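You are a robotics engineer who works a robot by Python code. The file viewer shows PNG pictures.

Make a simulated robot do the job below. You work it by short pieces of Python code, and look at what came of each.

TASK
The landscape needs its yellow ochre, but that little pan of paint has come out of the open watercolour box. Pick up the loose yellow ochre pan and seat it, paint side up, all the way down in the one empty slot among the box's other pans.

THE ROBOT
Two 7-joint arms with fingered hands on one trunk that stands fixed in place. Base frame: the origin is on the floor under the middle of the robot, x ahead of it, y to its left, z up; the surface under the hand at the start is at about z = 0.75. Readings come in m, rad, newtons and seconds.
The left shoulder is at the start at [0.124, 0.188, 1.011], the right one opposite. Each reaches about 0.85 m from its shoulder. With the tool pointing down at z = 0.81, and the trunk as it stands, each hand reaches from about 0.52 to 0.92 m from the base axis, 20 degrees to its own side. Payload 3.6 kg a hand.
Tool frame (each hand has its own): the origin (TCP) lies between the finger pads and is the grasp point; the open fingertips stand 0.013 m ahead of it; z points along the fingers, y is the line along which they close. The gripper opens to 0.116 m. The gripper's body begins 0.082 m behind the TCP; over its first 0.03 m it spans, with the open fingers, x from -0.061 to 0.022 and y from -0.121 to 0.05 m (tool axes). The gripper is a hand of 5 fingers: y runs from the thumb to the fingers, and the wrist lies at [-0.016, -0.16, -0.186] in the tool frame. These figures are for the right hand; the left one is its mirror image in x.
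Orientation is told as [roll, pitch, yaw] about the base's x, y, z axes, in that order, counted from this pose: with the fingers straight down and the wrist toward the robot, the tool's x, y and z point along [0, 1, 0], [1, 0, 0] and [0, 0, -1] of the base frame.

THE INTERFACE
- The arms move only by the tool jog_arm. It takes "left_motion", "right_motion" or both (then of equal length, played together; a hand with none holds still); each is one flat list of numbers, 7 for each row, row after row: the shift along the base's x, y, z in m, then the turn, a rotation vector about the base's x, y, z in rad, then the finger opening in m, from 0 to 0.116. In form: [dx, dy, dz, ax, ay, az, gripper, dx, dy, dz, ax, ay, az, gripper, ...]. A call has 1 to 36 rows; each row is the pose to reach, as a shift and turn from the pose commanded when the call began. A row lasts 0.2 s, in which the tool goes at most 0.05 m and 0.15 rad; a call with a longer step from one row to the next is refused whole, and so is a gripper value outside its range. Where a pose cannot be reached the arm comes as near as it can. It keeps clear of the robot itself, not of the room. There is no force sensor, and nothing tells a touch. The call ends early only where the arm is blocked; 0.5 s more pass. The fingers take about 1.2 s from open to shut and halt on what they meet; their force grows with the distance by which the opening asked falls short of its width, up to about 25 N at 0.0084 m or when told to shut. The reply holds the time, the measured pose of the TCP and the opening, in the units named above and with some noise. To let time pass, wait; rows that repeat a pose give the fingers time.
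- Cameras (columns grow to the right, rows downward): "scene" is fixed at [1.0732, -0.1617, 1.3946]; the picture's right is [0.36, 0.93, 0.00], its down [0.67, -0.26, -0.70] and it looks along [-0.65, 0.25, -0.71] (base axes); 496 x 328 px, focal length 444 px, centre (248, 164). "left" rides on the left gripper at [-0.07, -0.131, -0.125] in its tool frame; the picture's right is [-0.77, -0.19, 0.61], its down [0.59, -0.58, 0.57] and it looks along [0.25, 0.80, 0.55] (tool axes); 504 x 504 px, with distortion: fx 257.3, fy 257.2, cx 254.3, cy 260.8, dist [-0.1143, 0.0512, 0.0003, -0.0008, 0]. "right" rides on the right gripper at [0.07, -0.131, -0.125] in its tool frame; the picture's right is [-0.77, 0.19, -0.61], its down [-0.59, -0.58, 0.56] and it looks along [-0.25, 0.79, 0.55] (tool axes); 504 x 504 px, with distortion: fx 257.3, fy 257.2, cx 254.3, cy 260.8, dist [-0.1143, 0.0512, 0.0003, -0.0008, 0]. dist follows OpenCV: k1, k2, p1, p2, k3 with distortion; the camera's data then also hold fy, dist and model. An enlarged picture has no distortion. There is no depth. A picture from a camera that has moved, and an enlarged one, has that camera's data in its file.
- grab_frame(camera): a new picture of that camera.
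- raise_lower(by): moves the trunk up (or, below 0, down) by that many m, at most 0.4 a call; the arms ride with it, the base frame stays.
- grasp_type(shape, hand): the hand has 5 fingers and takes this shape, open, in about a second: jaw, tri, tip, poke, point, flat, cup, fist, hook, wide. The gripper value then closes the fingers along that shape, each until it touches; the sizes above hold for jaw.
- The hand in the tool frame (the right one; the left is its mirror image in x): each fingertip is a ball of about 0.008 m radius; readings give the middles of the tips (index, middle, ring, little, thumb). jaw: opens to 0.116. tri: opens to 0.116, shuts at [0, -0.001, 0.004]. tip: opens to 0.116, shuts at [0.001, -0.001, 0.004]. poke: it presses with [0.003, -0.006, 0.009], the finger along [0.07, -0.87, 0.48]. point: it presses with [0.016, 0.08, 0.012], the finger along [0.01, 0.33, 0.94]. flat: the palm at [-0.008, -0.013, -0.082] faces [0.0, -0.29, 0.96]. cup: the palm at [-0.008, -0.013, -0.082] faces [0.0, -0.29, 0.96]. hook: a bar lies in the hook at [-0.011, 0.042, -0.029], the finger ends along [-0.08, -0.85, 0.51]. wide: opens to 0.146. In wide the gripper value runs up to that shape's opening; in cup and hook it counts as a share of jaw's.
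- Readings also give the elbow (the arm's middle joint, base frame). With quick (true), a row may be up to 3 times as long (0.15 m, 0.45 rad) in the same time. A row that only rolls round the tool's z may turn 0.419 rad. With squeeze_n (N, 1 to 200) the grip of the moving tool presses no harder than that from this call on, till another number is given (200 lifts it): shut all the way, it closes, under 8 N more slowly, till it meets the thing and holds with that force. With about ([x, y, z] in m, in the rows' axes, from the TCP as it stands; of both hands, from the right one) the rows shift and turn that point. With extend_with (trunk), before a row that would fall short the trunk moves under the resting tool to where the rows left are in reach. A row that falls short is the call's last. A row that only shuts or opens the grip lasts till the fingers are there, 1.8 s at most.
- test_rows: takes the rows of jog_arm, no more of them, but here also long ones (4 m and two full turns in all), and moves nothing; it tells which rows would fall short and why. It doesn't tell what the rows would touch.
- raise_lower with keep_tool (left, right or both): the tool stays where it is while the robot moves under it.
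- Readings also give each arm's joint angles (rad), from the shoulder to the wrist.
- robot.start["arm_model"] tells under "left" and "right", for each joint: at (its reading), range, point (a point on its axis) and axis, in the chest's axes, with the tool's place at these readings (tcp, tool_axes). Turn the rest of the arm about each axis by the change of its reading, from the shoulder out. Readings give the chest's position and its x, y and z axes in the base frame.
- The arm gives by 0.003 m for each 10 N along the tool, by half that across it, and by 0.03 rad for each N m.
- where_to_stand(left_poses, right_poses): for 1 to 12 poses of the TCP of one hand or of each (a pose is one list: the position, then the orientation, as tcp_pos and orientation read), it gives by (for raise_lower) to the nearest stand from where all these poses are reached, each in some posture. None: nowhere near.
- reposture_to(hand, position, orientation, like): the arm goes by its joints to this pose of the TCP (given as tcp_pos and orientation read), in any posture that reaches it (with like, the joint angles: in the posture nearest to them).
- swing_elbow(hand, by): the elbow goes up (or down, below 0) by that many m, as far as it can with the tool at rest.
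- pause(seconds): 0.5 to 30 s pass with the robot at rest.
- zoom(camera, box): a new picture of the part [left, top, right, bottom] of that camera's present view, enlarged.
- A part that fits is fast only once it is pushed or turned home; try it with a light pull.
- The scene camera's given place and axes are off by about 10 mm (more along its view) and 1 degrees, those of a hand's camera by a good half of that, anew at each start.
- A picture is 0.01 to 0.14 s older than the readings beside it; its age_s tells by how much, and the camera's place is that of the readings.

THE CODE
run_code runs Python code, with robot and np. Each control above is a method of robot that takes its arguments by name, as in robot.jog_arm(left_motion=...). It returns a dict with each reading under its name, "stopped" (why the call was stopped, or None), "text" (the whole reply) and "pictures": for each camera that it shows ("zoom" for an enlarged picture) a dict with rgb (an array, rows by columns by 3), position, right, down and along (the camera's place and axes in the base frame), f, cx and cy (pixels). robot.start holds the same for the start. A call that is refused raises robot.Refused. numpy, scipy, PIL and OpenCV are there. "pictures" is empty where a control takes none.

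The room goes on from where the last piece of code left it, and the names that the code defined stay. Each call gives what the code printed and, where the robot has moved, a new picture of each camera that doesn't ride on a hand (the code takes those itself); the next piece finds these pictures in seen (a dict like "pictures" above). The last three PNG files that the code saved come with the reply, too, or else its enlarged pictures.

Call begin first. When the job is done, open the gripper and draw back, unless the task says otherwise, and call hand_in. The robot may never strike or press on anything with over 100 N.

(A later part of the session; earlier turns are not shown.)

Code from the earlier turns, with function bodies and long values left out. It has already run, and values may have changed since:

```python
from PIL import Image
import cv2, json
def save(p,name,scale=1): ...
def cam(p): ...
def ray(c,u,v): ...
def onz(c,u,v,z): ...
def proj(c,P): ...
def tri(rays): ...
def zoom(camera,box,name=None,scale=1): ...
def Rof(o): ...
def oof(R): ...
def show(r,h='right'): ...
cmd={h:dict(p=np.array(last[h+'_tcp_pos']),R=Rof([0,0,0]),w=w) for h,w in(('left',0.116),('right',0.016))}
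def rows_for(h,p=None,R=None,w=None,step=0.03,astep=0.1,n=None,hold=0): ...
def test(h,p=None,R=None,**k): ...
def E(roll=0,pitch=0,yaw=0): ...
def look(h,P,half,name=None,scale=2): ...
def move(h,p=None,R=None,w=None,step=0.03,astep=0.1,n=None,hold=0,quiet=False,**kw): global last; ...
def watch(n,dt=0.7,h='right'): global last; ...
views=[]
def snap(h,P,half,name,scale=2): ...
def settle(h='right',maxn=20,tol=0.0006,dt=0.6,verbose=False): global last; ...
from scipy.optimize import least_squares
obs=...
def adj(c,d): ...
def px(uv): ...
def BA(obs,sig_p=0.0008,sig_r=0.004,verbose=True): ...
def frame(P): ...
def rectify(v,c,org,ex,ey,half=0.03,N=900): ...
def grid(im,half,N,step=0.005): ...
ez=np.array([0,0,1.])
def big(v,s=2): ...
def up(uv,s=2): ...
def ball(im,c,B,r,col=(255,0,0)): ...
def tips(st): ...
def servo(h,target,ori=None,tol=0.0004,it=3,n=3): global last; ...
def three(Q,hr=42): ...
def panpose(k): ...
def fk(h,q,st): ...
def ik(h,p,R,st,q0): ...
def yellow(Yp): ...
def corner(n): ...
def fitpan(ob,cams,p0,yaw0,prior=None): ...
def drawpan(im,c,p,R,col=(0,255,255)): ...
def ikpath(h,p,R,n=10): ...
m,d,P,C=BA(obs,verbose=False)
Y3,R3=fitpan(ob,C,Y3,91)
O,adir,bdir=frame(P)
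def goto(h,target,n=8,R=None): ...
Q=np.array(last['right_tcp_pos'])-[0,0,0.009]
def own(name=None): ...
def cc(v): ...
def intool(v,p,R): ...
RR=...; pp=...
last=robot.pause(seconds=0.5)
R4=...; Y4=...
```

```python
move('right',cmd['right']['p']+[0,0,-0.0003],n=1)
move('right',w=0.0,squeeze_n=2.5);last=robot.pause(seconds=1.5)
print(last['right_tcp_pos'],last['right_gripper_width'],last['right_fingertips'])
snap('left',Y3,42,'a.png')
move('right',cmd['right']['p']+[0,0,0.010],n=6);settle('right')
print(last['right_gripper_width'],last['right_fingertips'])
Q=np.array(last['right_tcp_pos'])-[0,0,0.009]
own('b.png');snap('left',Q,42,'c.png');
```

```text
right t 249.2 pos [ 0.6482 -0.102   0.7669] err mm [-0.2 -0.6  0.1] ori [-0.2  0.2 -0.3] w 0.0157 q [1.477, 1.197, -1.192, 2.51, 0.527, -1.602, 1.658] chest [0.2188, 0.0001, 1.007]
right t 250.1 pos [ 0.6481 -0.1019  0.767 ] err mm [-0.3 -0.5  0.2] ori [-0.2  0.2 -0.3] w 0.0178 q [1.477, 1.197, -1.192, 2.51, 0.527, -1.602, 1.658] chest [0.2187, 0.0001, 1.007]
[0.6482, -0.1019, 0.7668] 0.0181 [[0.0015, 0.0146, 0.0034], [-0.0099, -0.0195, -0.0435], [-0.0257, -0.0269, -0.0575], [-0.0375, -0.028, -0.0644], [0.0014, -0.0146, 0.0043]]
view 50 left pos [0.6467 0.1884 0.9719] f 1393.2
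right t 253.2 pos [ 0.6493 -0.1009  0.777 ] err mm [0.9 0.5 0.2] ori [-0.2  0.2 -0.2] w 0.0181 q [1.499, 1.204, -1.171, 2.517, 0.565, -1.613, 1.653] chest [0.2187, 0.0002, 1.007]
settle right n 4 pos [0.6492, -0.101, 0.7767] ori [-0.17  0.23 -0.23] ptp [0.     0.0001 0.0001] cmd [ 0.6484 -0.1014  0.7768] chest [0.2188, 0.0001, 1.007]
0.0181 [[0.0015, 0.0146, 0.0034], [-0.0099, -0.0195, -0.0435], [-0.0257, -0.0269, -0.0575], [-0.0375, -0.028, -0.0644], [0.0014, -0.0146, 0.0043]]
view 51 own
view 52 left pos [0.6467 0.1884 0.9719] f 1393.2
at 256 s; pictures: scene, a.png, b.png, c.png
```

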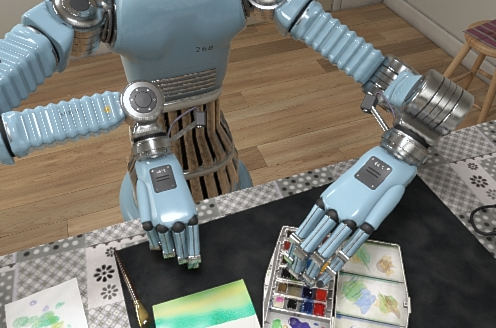

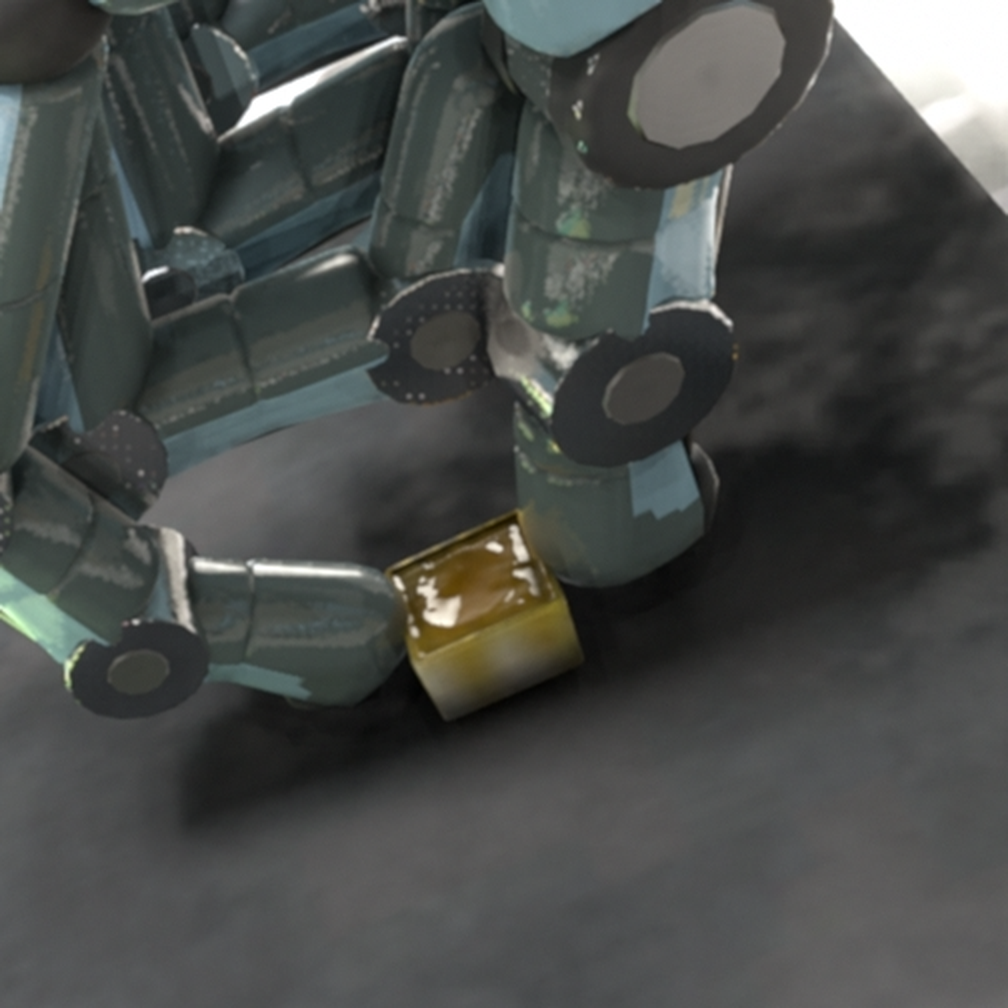

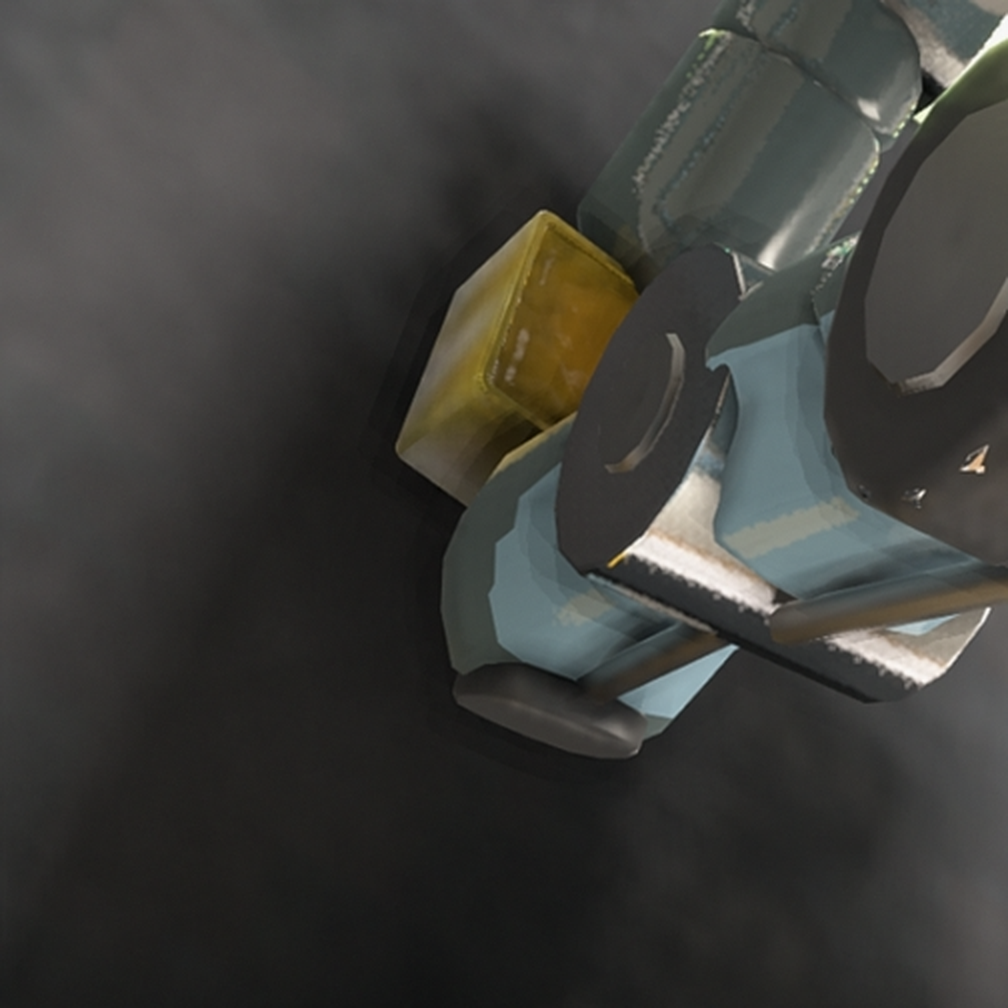

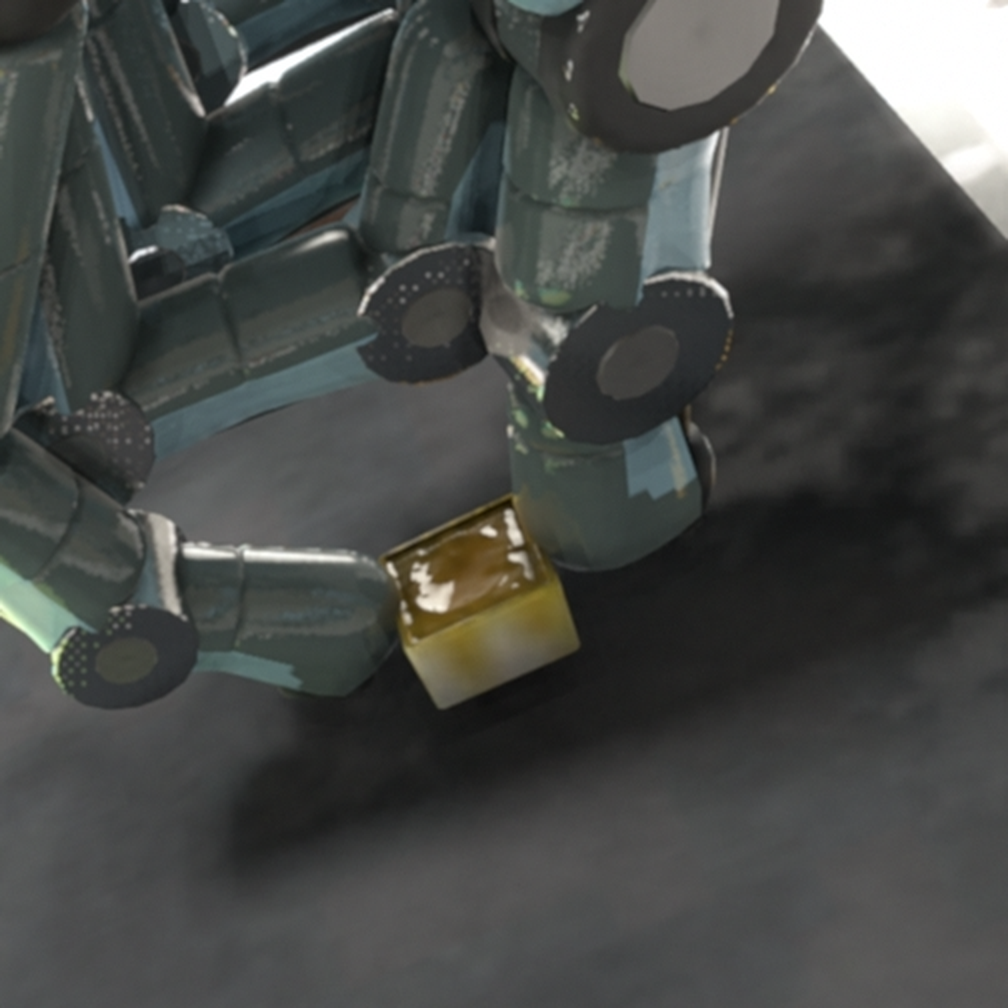

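```python
own51=dict(t_pp=(544,206),t_pm=(476,383),b_pm=(394,452),b_pp=(455,293))
pp,RR=fitpan({51:own51,52:dict(t_pp=(408,648),t_pm=(555,581),t_mp=(378,559),b_pp=(440,712),b_pm=(581,647))},{v:cc(v) for v in(51,52)},Y3,90);intool(51,pp,RR)
move('right',cmd['right']['p']+[0,0,0.05],n=12)
# left arm draws back to the left while still stretched, to keep the trunk steady
test('left',[0.79,0.26,0.90],E(0,0,-45))
move('left',[0.79,0.26,0.90],E(0,0,-45),n=16)
move('right',[0.70,-0.05,0.83],E(0,0,30),n=20)
move('right',[0.768,0.033,0.83],E(0,0,57.7),n=20)
settle('right');print(last['right_gripper_width'],last['right_fingertips'])
own('a.png');snap('right',O,42,'b.png');
```

```text
pan top [ 0.6499 -0.1004  0.769 ] rpy [ 1.1 -2.1 87.7] rms 2.29
in tool: top [0.65 0.75 7.73] bottom corners [[9.6, 8.2, 17.3], [10.1, -6.4, 17.1], [-7.5, -7.0, 17.8], [-8.0, 7.6, 18.0]]
right t 259.0 pos [ 0.6469 -0.1018  0.8253] err mm [-1.5 -0.4 -1.5] ori [-0.1  0.4 -0.2] w 0.0181 q [1.637, 1.248, -1.089, 2.538, 0.775, -1.648, 1.639] chest [0.2192, -0.0006, 1.0042]
every row is in reach
left fingertips at the last pose, as now bent (base frame): [[0.832, 0.205, 0.896], [0.845, 0.218, 0.896], [0.857, 0.231, 0.901], [0.868, 0.243, 0.922], [0.742, 0.303, 0.896]]
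left t 263.4 pos [0.7903 0.2552 0.8986] err mm [ 0.3 -4.8 -1.4] ori [  0.1   0.1 -44.3] w 0.1158 q [1.154, 1.155, -0.061, 1.515, 1.525, -1.407, -0.377] chest [0.2185, -0.0003, 1.0034]
right t 268.6 pos [ 0.6998 -0.0501  0.8301] err mm [-0.2 -0.1  0.1] ori [ 0.2  0.3 30.3] w 0.0181 q [1.604, 1.302, -1.056, 2.262, 0.944, -1.04, 0.993] chest [0.2185, -0.0001, 1.0031]
right t 273.1 pos [0.7681 0.0338 0.832 ] err mm [0.1 0.8 2. ] ori [ 0.5  0.3 58.8] w 0.0181 q [1.656, 0.984, -1.011, 1.691, 1.48, -0.874, 0.037] chest [0.2203, -0.0007, 1.0039]
settle right n 4 pos [0.7684, 0.033, 0.8318] ori [ 0.52  0.34 58.79] ptp [0.0001 0.0001 0.0002] cmd [0.768 0.033 0.83 ] chest [0.2201, -0.0006, 1.0039]
0.0181 [[0.0015, 0.0146, 0.0034], [-0.0099, -0.0195, -0.0435], [-0.0257, -0.0269, -0.0575], [-0.0375, -0.028, -0.0644], [0.0014, -0.0146, 0.0043]]
view 53 own
view 54 right pos [ 0.641  -0.0417  0.9593] f 1468.3
at 276 s; pictures: scene, a.png, b.png
```

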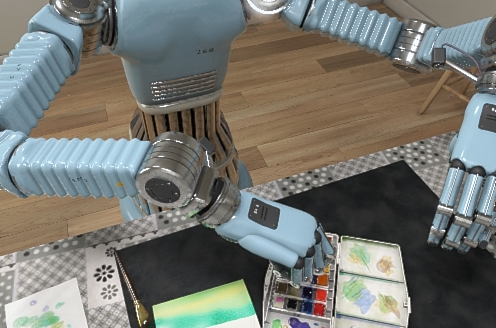

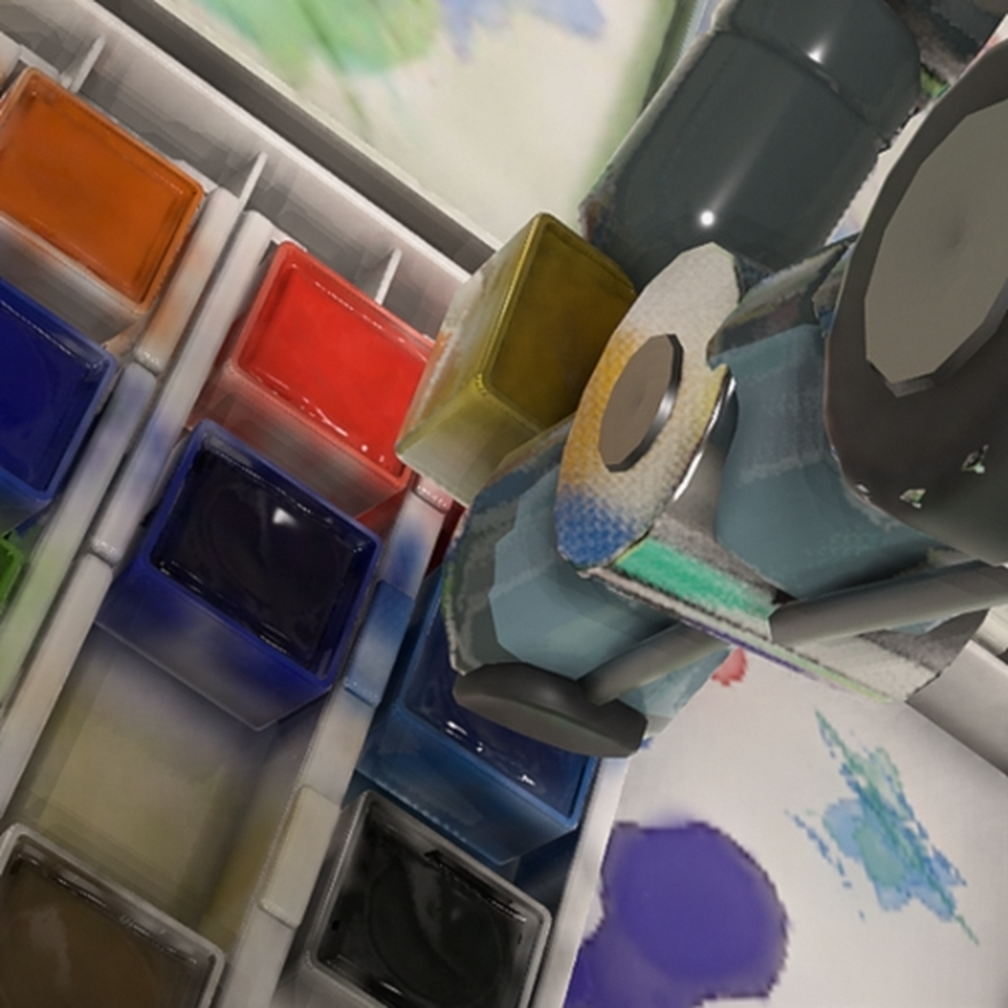

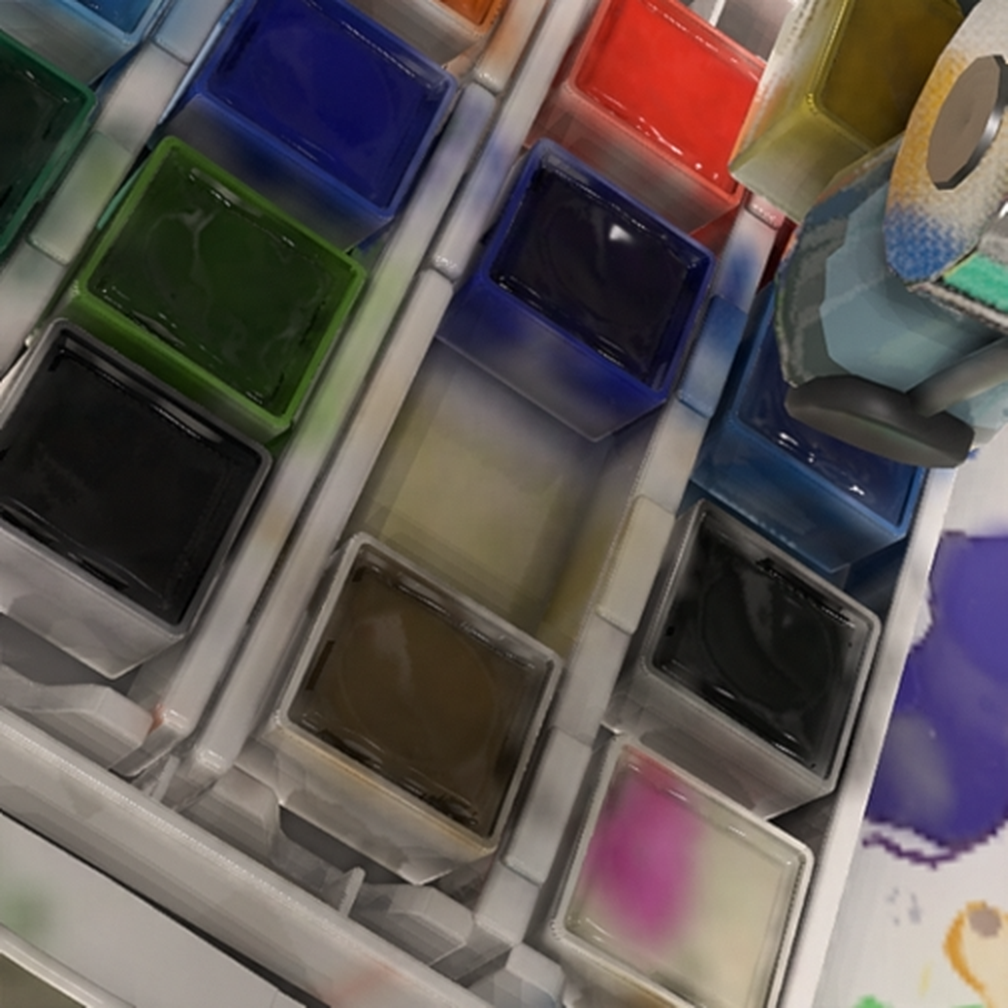

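```python
obs[54]=dict(navy_mp=(545,137),navy_pp=(715,259),navy_pm=(661,403),navy_mm=(477,270),brown_mp=(357,530),brown_pp=(562,661),brown_pm=(494,857),brown_mm=(272,717),green_mp=(170,134),green_pp=(367,270),green_pm=(286,433),black_mp=(701,497),black_pp=(881,622),black_pm=(833,795),black_mm=(637,664),tab_mp=(640,495),tab_pp=(675,515),tab_pm=(629,633),tab_mm=(595,611),navyb_pm=(595,441))
test('left',[0.795,0.222,0.825],E(0,0,-45))
move('left',[0.795,0.222,0.825],E(0,0,-45),n=12)
goto('right',[0.7705,0.0350,0.797],12,E(0,0,58))
print(last['left_tcp_pos'],last['right_joint angles'])
own('a.png');snap('left',O+[0,0,0.008],42,'b.png');
```

```text
every row is in reach
left fingertips at the last pose, as now bent (base frame): [[0.837, 0.167, 0.821], [0.85, 0.18, 0.821], [0.862, 0.193, 0.826], [0.873, 0.205, 0.847], [0.747, 0.265, 0.821]]
left t 278.3 pos [0.7938 0.2192 0.824 ] err mm [-1.2 -2.8 -1. ] ori [  0.1  -0.3 -44.4] w 0.1158 q [1.026, 1.058, -0.112, 1.606, 1.421, -1.258, -0.347] chest [0.2205, 0.0013, 1.0048]
settle right n 4 pos [0.7697, 0.035, 0.795] ori [ 0.57  0.11 59.47] ptp [0.     0.0001 0.    ] cmd [0.7702 0.0351 0.7958] chest [0.2207, 0.0005, 1.0024]
[0.7936, 0.2189, 0.8244] [1.578, 0.953, -1.009, 1.669, 1.44, -0.829, -0.009]
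view 55 own
view 56 left pos [0.6514 0.2614 0.9504] f 1406.5
at 284 s; pictures: scene, a.png, b.png
```

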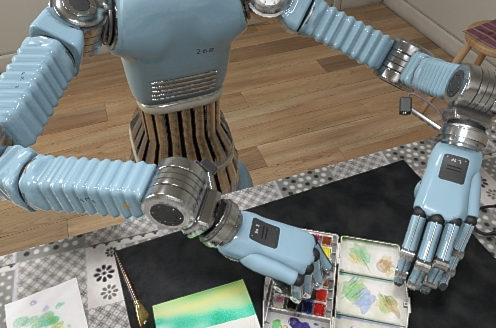

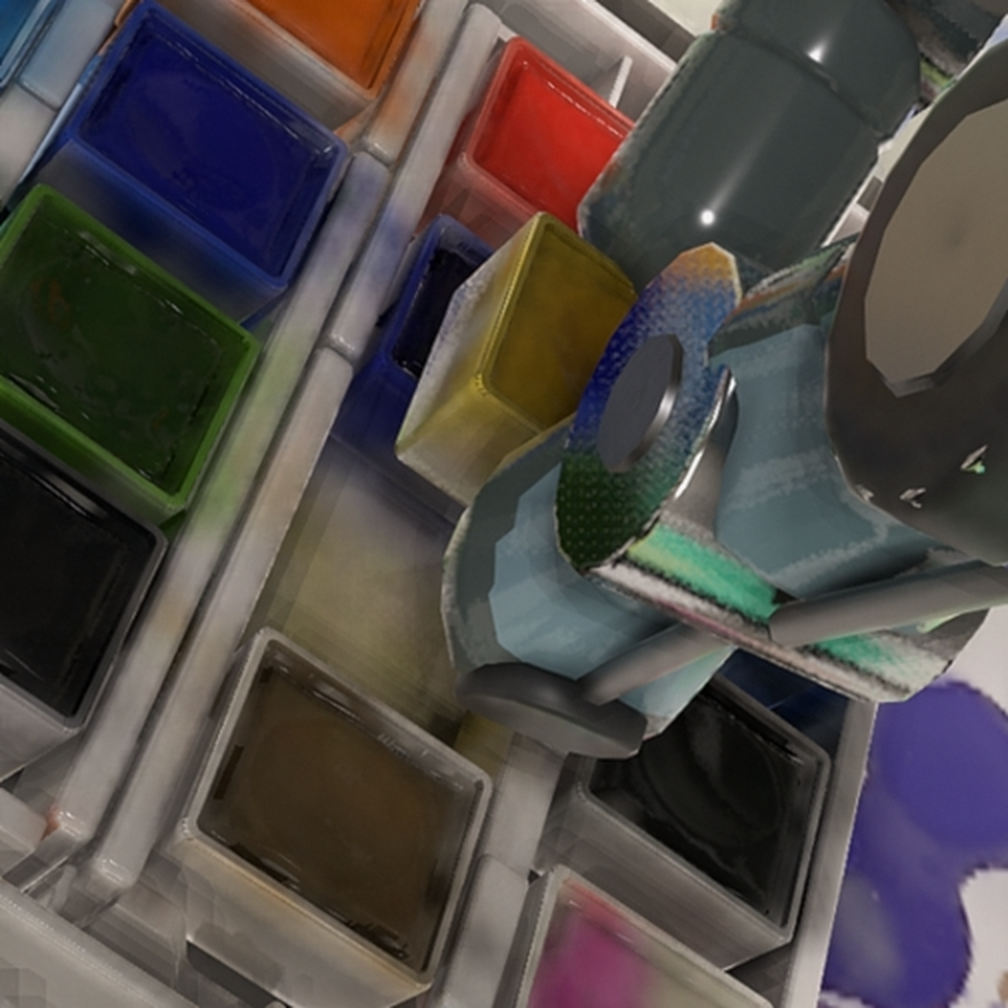

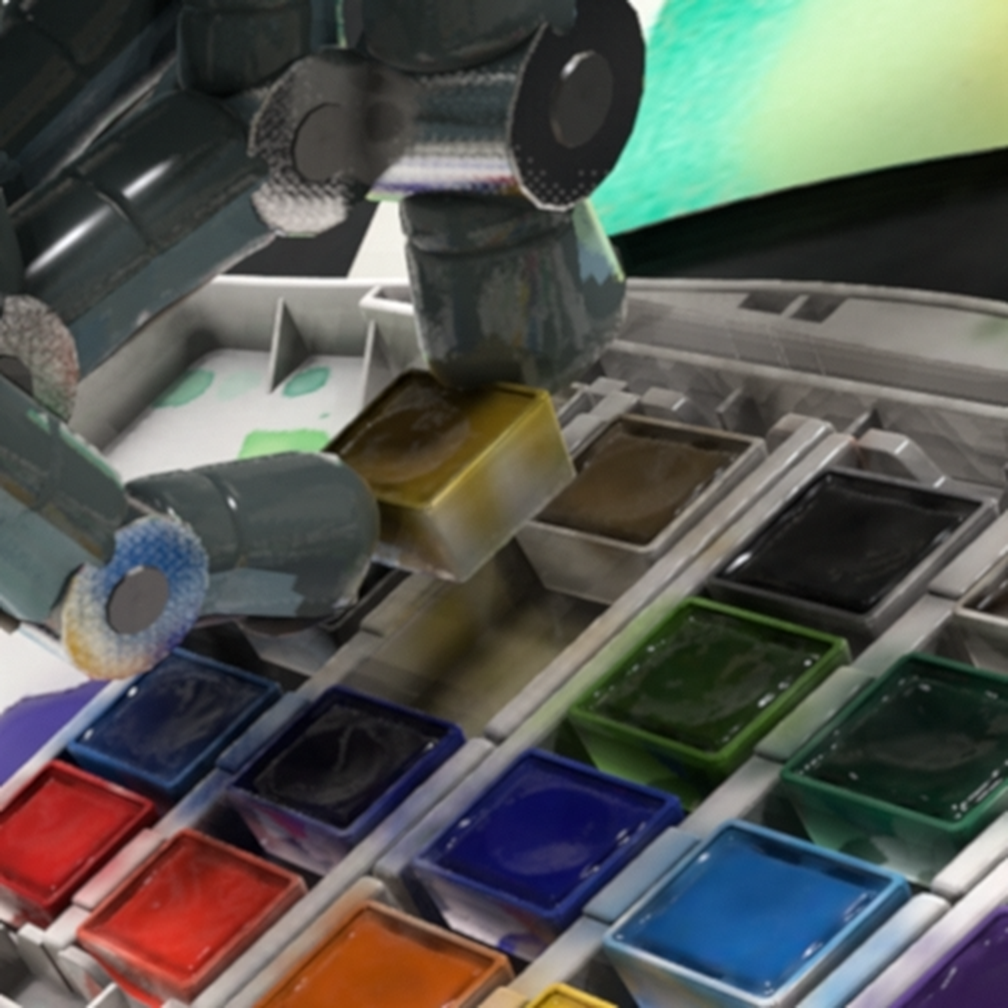

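```python
obs[55]=dict(navy_mp=(442,211),brown_mp=(264,624),brown_pp=(495,778),brown_pm=(424,990),brown_mm=(172,830),green_mp=(42,181),green_pp=(262,341),green_pm=(176,518),black_pp=(833,761),black_pm=(789,940),black_mm=(576,797),railend=(355,367))
obs[56]=dict(navy_pp=(226,790),navy_pm=(333,683),navy_mm=(464,727),navy_mp=(353,842),brown_mm=(768,439),brown_mp=(651,553),brown_pp=(518,520),brown_pm=(623,412),green_pp=(565,710),green_pm=(693,595),green_mp=(718,768))
m,d,P,C=BA(obs,verbose=False);print(m);print([d[v] for v in (54,55,56)])
O,adir,bdir=frame(P);print('O',O,np.degrees(np.arctan2(bdir[1],bdir[0])))
for v in (54,55,56): print(v,{n:np.round((proj(C[v],P[n])-px(uv)),1).tolist() for n,uv in obs[v].items()})
def inbox(q): q=q-O;return np.round([q@adir*1000,q@bdir*1000,q[2]*1000],2)
for n in P:
    if n.split('_')[0] in('navy','brown','tab','railend','navyb'):print(n,inbox(P[n]))
own_t=dict(t_pp=(541,208),t_pm=(475,383),b_pm=(394,454),b_pp=(452,295))
pp,RR=fitpan({55:own_t,56:dict(t_pp=(428,510),t_pm=(549,389),t_mm=(414,366),b_pp=(459,584),b_pm=(577,473))},C,O,148);pt,Rt=intool(55,pp,RR)
print('top centre',inbox(pp),[(s,inbox(pp+RR@corner('b_'+s)).tolist()) for s in('pp','pm','mm','mp')])
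for v,nm in ((55,'a.png'),(56,'b.png')):
    im=big(views[v]);drawpan(im,C[v],pp,RR)
    for n in obs[v]: cv2.circle(im,tuple(np.round(up(proj(C[v],P[n]))).astype(int).tolist()),3,(255,0,255),1)
    Image.fromarray(im).save(nm)
```

```text
{'right': array([-0.0016,  0.0031,  0.007 ,  0.0013, -0.002 , -0.0123]), 'left': array([-0.0032, -0.002 , -0.0065,  0.0045,  0.0064,  0.0004]), 'scene': array([ 0.011 , -0.0024,  0.0011,  0.0042, -0.0159, -0.0054])}
[array([-0.0002,  0.0005, -0.0007, -0.0011,  0.0016, -0.0009]), array([ 0.0001, -0.0001,  0.0003, -0.    , -0.005 ,  0.0012]), array([ 0.0006,  0.    ,  0.0001, -0.0024, -0.0003, -0.0003])]
O [0.771  0.0356 0.7624] 57.58493371022138
54 {'navy_mp': [-1.8, -0.6], 'navy_pp': [1.1, -1.6], 'navy_pm': [1.1, 1.6], 'navy_mm': [-0.4, 5.1], 'brown_mp': [0.4, -0.7], 'brown_pp': [0.4, -1.5], 'brown_pm': [-1.2, -1.3], 'brown_mm': [0.1, 1.2], 'green_mp': [-0.5, -0.5], 'green_pp': [0.9, -1.0], 'green_pm': [-0.4, 1.0], 'black_mp': [-0.6, 0.1], 'black_pp': [0.2, -0.6], 'black_pm': [-1.4, 0.1], 'black_mm': [0.3, 2.4], 'tab_mp': [-1.1, -0.6], 'tab_pp': [-0.0, -0.3], 'tab_pm': [1.1, 0.2], 'tab_mm': [-0.3, 0.4], 'navyb_pm': [4.2, 0.4]}
55 {'navy_mp': [-0.3, 0.5], 'brown_mp': [-0.6, -0.2], 'brown_pp': [-1.3, 0.4], 'brown_pm': [0.6, 1.0], 'brown_mm': [3.0, -0.7], 'green_mp': [-1.2, 0.2], 'green_pp': [0.3, 0.1], 'green_pm': [1.7, -0.7], 'black_pp': [-0.2, -1.3], 'black_pm': [-0.0, 3.0], 'black_mm': [-1.2, -0.6], 'railend': [0.2, -0.5]}
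56 {'navy_pp': [0.2, 0.0], 'navy_pm': [2.2, -0.7], 'navy_mm': [2.0, -0.9], 'navy_mp': [-1.6, -0.7], 'brown_mm': [0.6, 0.3], 'brown_mp': [-0.2, 0.7], 'brown_pp': [-4.5, 0.4], 'brown_pm': [-1.0, -0.1], 'green_pp': [0.6, 1.5], 'green_pm': [-1.0, -0.2], 'green_mp': [0.9, -0.2]}
brown_mm [ -9.27 -27.71   0.03]
brown_mp [ -9.49 -12.04  -0.03]
brown_pm [  9.56 -27.46  -0.04]
brown_pp [  9.27 -11.7   -0.03]
navy_mm [-9.32 11.77  0.03]
navy_mp [-9.41 27.69 -0.21]
navy_pm [ 9.54 11.97  0.03]
navy_pp [ 9.26 27.86 -0.03]
navyb_pm [ 9.27 12.49 -8.96]
railend [-10.48  11.06  -0.94]
tab_mm [10.7  -6.42 -0.96]
tab_mp [10.6   4.47 -0.97]
tab_pm [14.04 -6.43 -0.63]
tab_pp [14.01  4.48 -0.49]
pan top [0.7689 0.0365 0.7872] rpy [  0.6  -1.2 147.9] rms 1.4
in tool: top [1.36 0.94 7.8 ] bottom corners [[10.1, 8.4, 17.6], [10.5, -6.2, 17.4], [-7.1, -6.7, 17.6], [-7.5, 7.9, 17.8]]
top centre [-2.28 -0.34 24.78] [('pp', [-11.32, 6.8, 15.08]), ('pm', [-11.24, -7.8, 15.24]), ('mm', [6.36, -7.7, 14.88]), ('mp', [6.27, 6.9, 14.72])]
at 284 s; pictures: a.png, b.png
```

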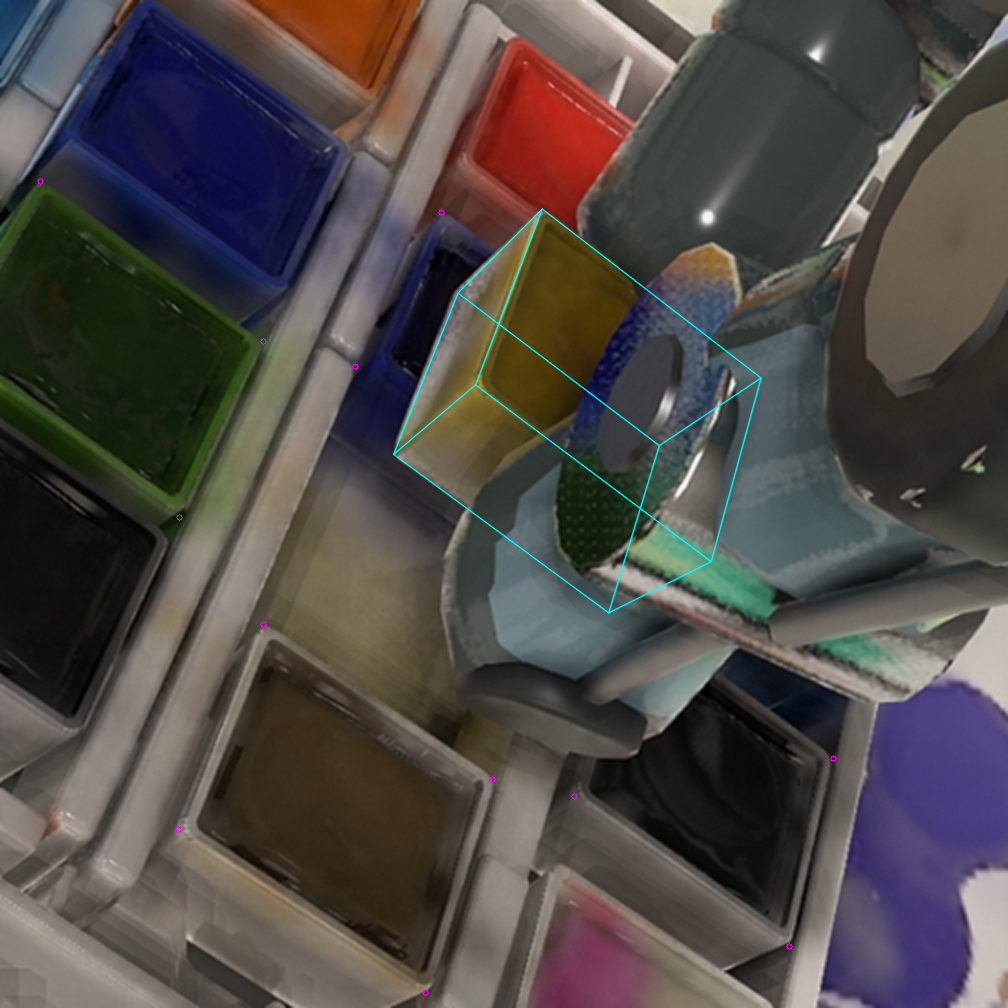

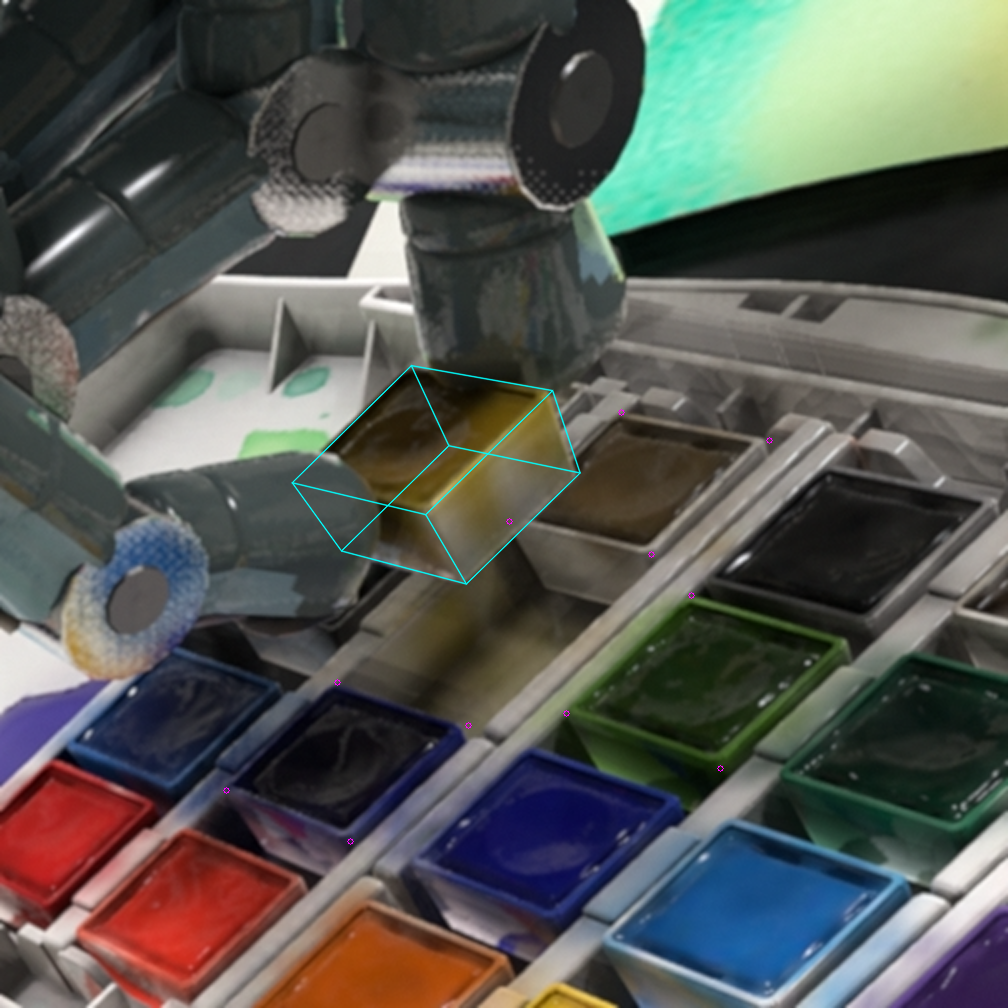

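```python
def step(da,db,dz,n=6):
    move('right',cmd['right']['p']+adir*da/1000+bdir*db/1000+ez*dz/1000,n=n,quiet=True);p=settle('right')
    TR=Rof(last['right_orientation']);print('by readings: pan bottom centre',inbox(p+TR@(pt+Rt@np.array([0,0,-0.0098]))),'w',last['right_gripper_width'])
LB=None
def pair():
    global LB
    a=own('a.png')
    if LB is None:
        f=robot.grab_frame(camera='left')['pictures']['left'];u,v=proj(adj(cam(f),m['left']),O+[0,0,0.003]);LB=[u-42,v-42,u+42,v+42]
    z=zoom('left',LB,'b.png',2);views.append(dict(h='left',c=cam(z),rgb=np.array(z['rgb']),state=a['state']));print('left view',len(views)-1)
step(2.4,0.3,-10.5,8)
pair()
```

```text
settle right n 4 pos [0.7722, 0.0327, 0.7859] ori [ 0.74  0.29 59.47] ptp [0.0001 0.     0.    ] cmd [0.7724 0.0341 0.7853] chest [0.2207, 0.0005, 1.0024]
by readings: pan bottom centre [ 0.81 -1.1   5.88] w 0.0181
view 57 own
left view 58
at 288 s; pictures: scene, a.png, b.png
```

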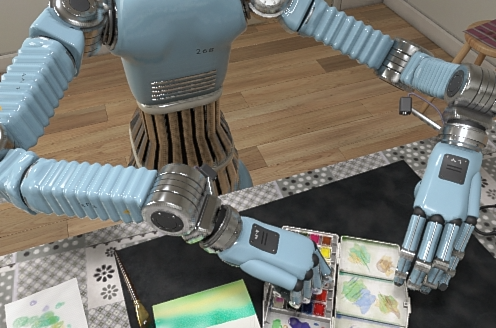

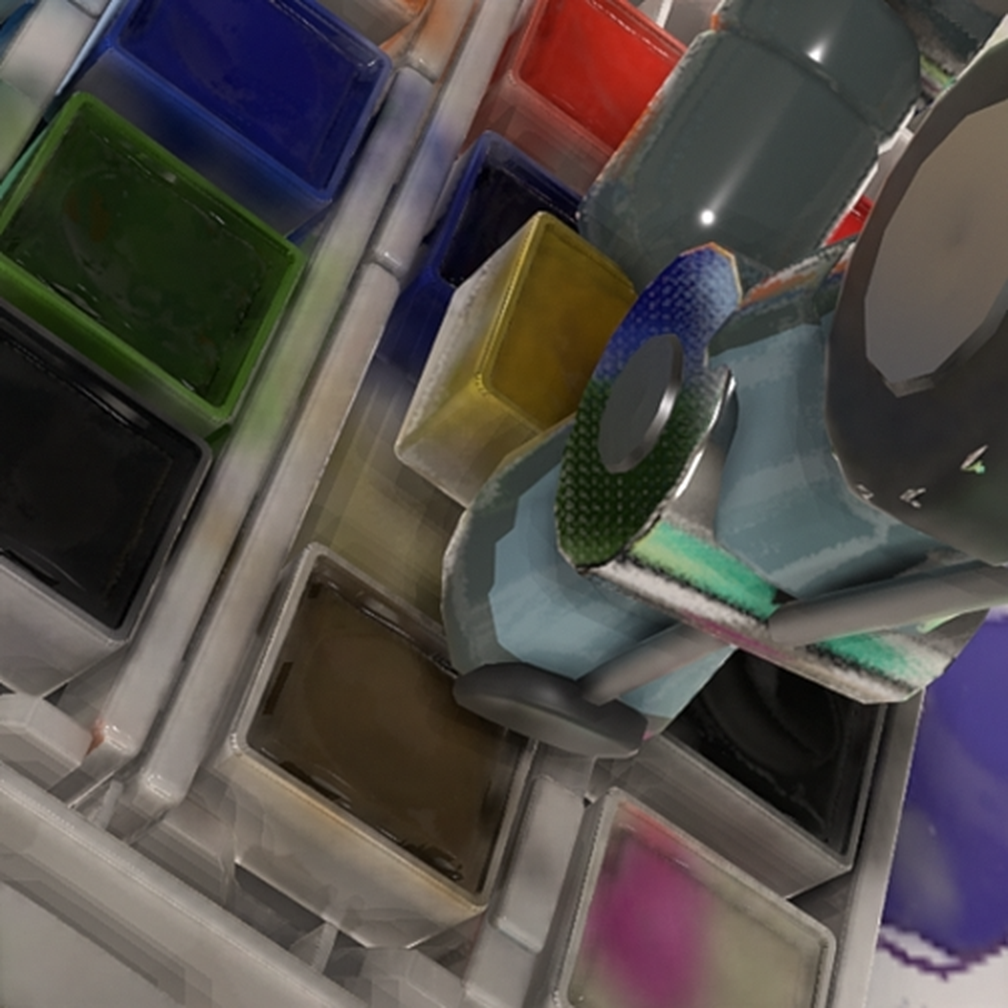

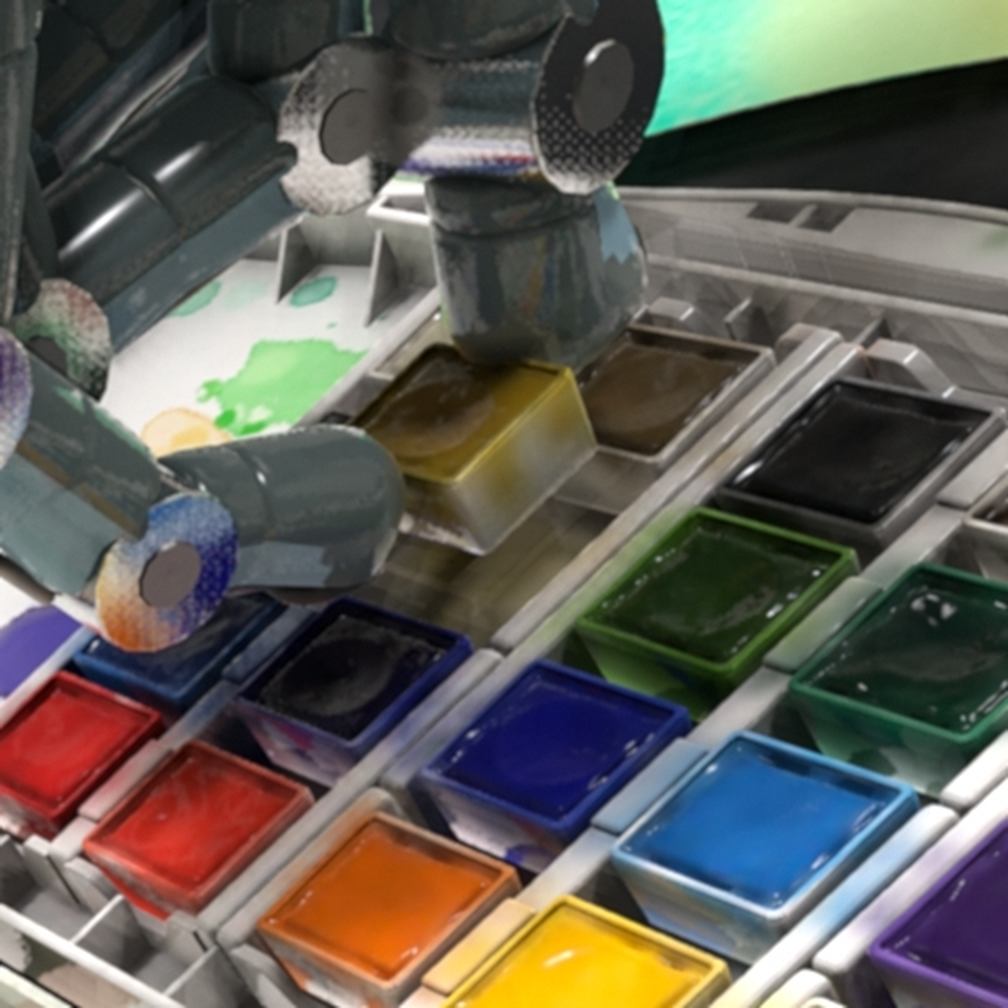

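```python
def gray(im): return cv2.GaussianBlur(np.ascontiguousarray(im).astype(np.float32),(0,0),0.7)
def subpix(S):
    _,mx,_,(x,y)=cv2.minMaxLoc(S)
    def q(a,b,c): return 0 if a-2*b+c==0 else 0.5*(a-c)/(a-2*b+c)
    dx=q(*S[y,x-1:x+2]) if 0<x<S.shape[1]-1 else 0;dy=q(*S[y-1:y+2,x]) if 0<y<S.shape[0]-1 else 0
    return x+dx,y+dy,mx
def register(v,ref,feats,verbose=True):
    h=views[v]['h'];c0=adj(views[v]['c'],m[h]+d[ref]);ob=[]
    for (fa,fb) in feats:
        X=O+adir*fa/1000+bdir*fb/1000-0.0003*ez
        T=gray(rectify(views[ref],C[ref],X,adir,bdir,0.004,80));I=gray(rectify(views[v],c0,X,adir,bdir,0.008,160))
        x,y,s=subpix(cv2.matchTemplate(I,T,cv2.TM_CCOEFF_NORMED));sh=np.array([x-40,y-40])*1e-4
        if verbose: print('   feat',(fa,fb),(sh*1000).round(2),round(s,2))
        if s>0.7: ob.append((X,proj(c0,X+adir*sh[0]+bdir*sh[1])))
    def f(x):
        c=adj(views[v]['c'],m[h]+d[ref]+x);return np.r_[np.ravel([proj(c,X)-uv for X,uv in ob]),x/np.r_[[0.0008]*3,[0.003]*3]]
    s=least_squares(f,np.zeros(6),x_scale=0.001,loss='soft_l1');return adj(views[v]['c'],m[h]+d[ref]+s.x)
left_t0=dict(t_pp=(428,510),t_pm=(549,389),t_mm=(414,366),b_pp=(459,584),b_pm=(577,473))
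def measure(vo,vl,verbose=False,draw=True):
    co=register(vo,55,[(-17.5,7),(-17.5,-10),(-12,11),(-10,-27),(-10,-13),(-17,15)],verbose)
    cl=register(vl,56,[(-36,7),(-17.5,-9),(-10,-27),(-9.5,27.5),(-17,15),(-17,29)],verbose)
    T=gray(views[56]['rgb'])[196:262,205:272];I=gray(views[vl]['rgb'])
    x,y,s=subpix(cv2.matchTemplate(I,T,cv2.TM_CCOEFF_NORMED));sh=np.array([x-205,y-196])*2
    T=gray(views[55]['rgb'])[125:215,232:275];x2,y2,s2=subpix(cv2.matchTemplate(gray(views[vo]['rgb']),T,cv2.TM_CCOEFF_NORMED));sh2=np.array([x2-232,y2-125])*2
    print('pan shift left',sh.round(1),round(s,2),'own',sh2.round(1),round(s2,2))
    p,R=fitpan({vo:{k:np.array(u)+sh2 for k,u in own_t.items()},vl:{k:np.array(u)+sh for k,u in left_t0.items()}},{vo:co,vl:cl},O,148)
    print('bottom centre',inbox(p+R@np.array([0,0,-0.0098])),[(s,inbox(p+R@corner('b_'+s)).tolist()) for s in('pp','pm')])
    if draw:
        for v,c,nm in ((vo,co,'a.png'),(vl,cl,'b.png')):
            im=big(views[v]);drawpan(im,c,p,R)
            for n in ('navy_mp','navy_mm','brown_mp','brown_mm','green_pp','green_pm','railend'): cv2.circle(im,tuple(np.round(up(proj(c,P[n]))).astype(int).tolist()),3,(255,0,255),1)
            Image.fromarray(im).save(nm)
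    return p,R,co,cl
res=measure(57,58,True)
```

```text
feat (-17.5, 7) [-0.77 -0.43] 0.99
   feat (-17.5, -10) [-0.77 -0.39] 0.99
   feat (-12, 11) [-0.78 -0.46] 0.99
   feat (-10, -27) [-0.81 -0.35] 0.99
   feat (-10, -13) [-0.79 -0.35] 0.99
   feat (-17, 15) [-0.77 -0.43] 0.99
   feat (-36, 7) [0.02 0.08] 1.0
   feat (-17.5, -9) [0.   0.06] 0.99
   feat (-10, -27) [0.01 0.05] 0.98
   feat (-9.5, 27.5) [0.   0.02] 0.99
   feat (-17, 15) [-0.    0.06] 0.99
   feat (-17, 29) [-0.01  0.05] 0.99
pan shift left [ 24.7 -25.2] 0.99 own [0.7 0.8] 0.95
pan top [0.7709 0.035  0.778 ] rpy [  0.8  -1.4 147.8] rms 1.42
bottom centre [-0.02 -0.7   5.75] [('pp', [-8.85, 6.56, 5.87]), ('pm', [-8.79, -8.04, 6.07])]
at 288 s; pictures: a.png, b.png
```

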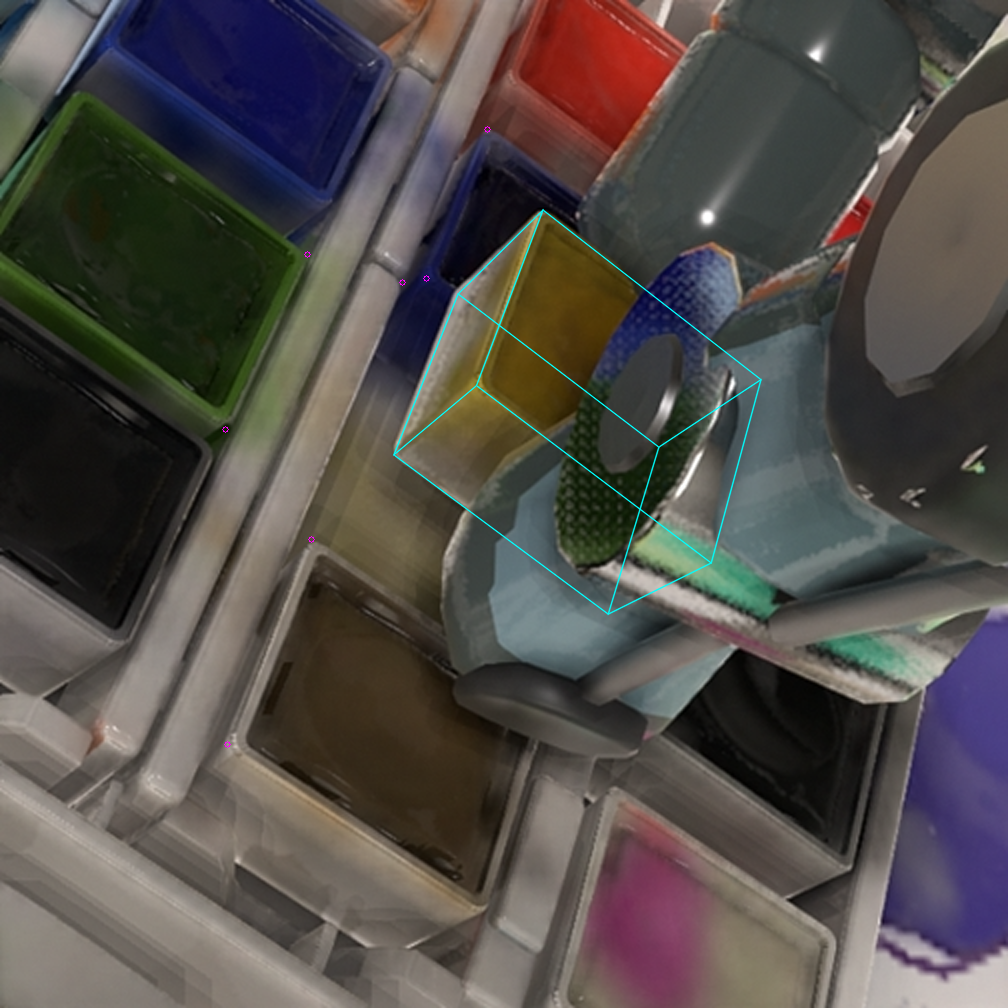

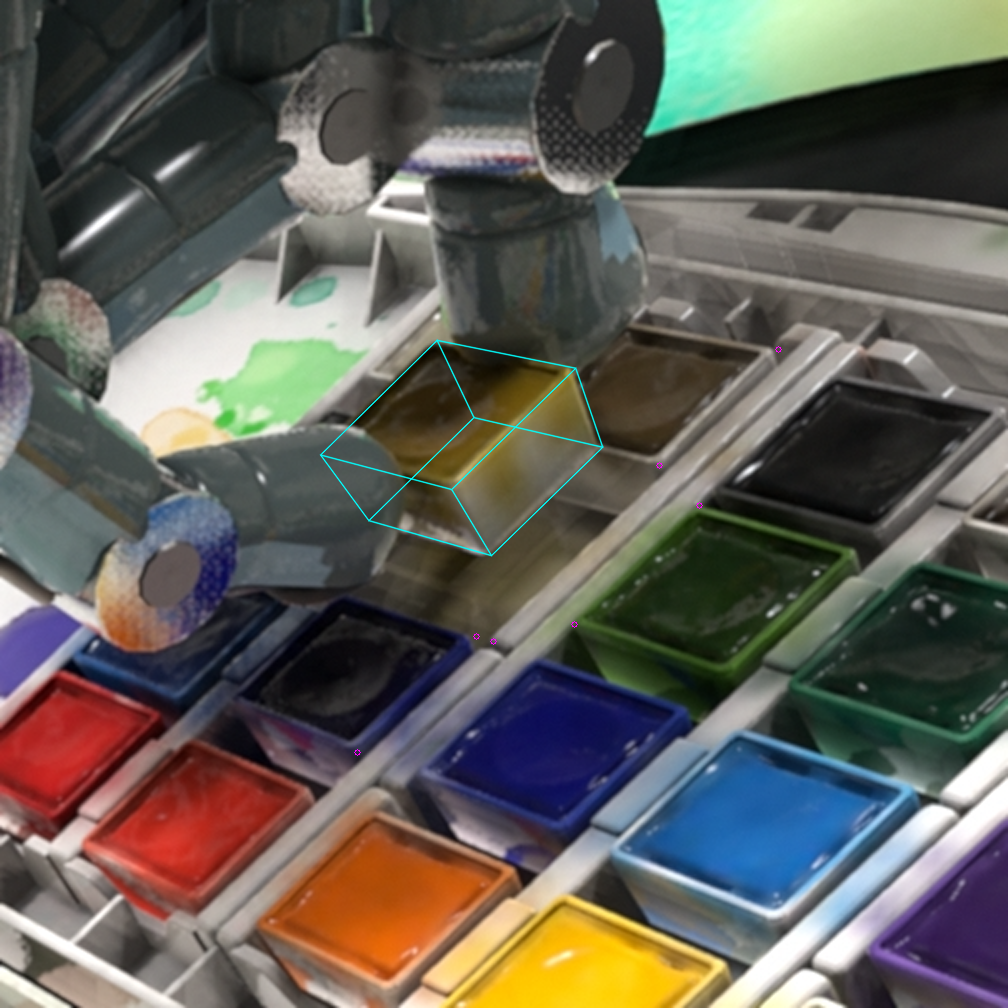

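```python
step(0,0.4,-5.3,6)
pair();res=measure(len(views)-2,len(views)-1)
```

```text
settle right n 4 pos [0.7726, 0.0326, 0.7799] ori [ 0.63 -0.11 59.64] ptp [0.     0.0001 0.0001] cmd [0.7726 0.0344 0.78  ] chest [0.2207, 0.0005, 1.0024]
by readings: pan bottom centre [ 1.23 -0.85 -0.11] w 0.0181
view 59 own
left view 60
pan shift left [40.9 14.5] 0.97 own [1. 1.] 0.95
pan top [0.7713 0.0346 0.7724] rpy [  0.7  -1.6 147.8] rms 1.55
bottom centre [ 0.51 -0.78  0.21] [('pp', [-8.32, 6.48, 0.36]), ('pm', [-8.26, -8.12, 0.54])]
at 293 s; pictures: scene, a.png, b.png
```

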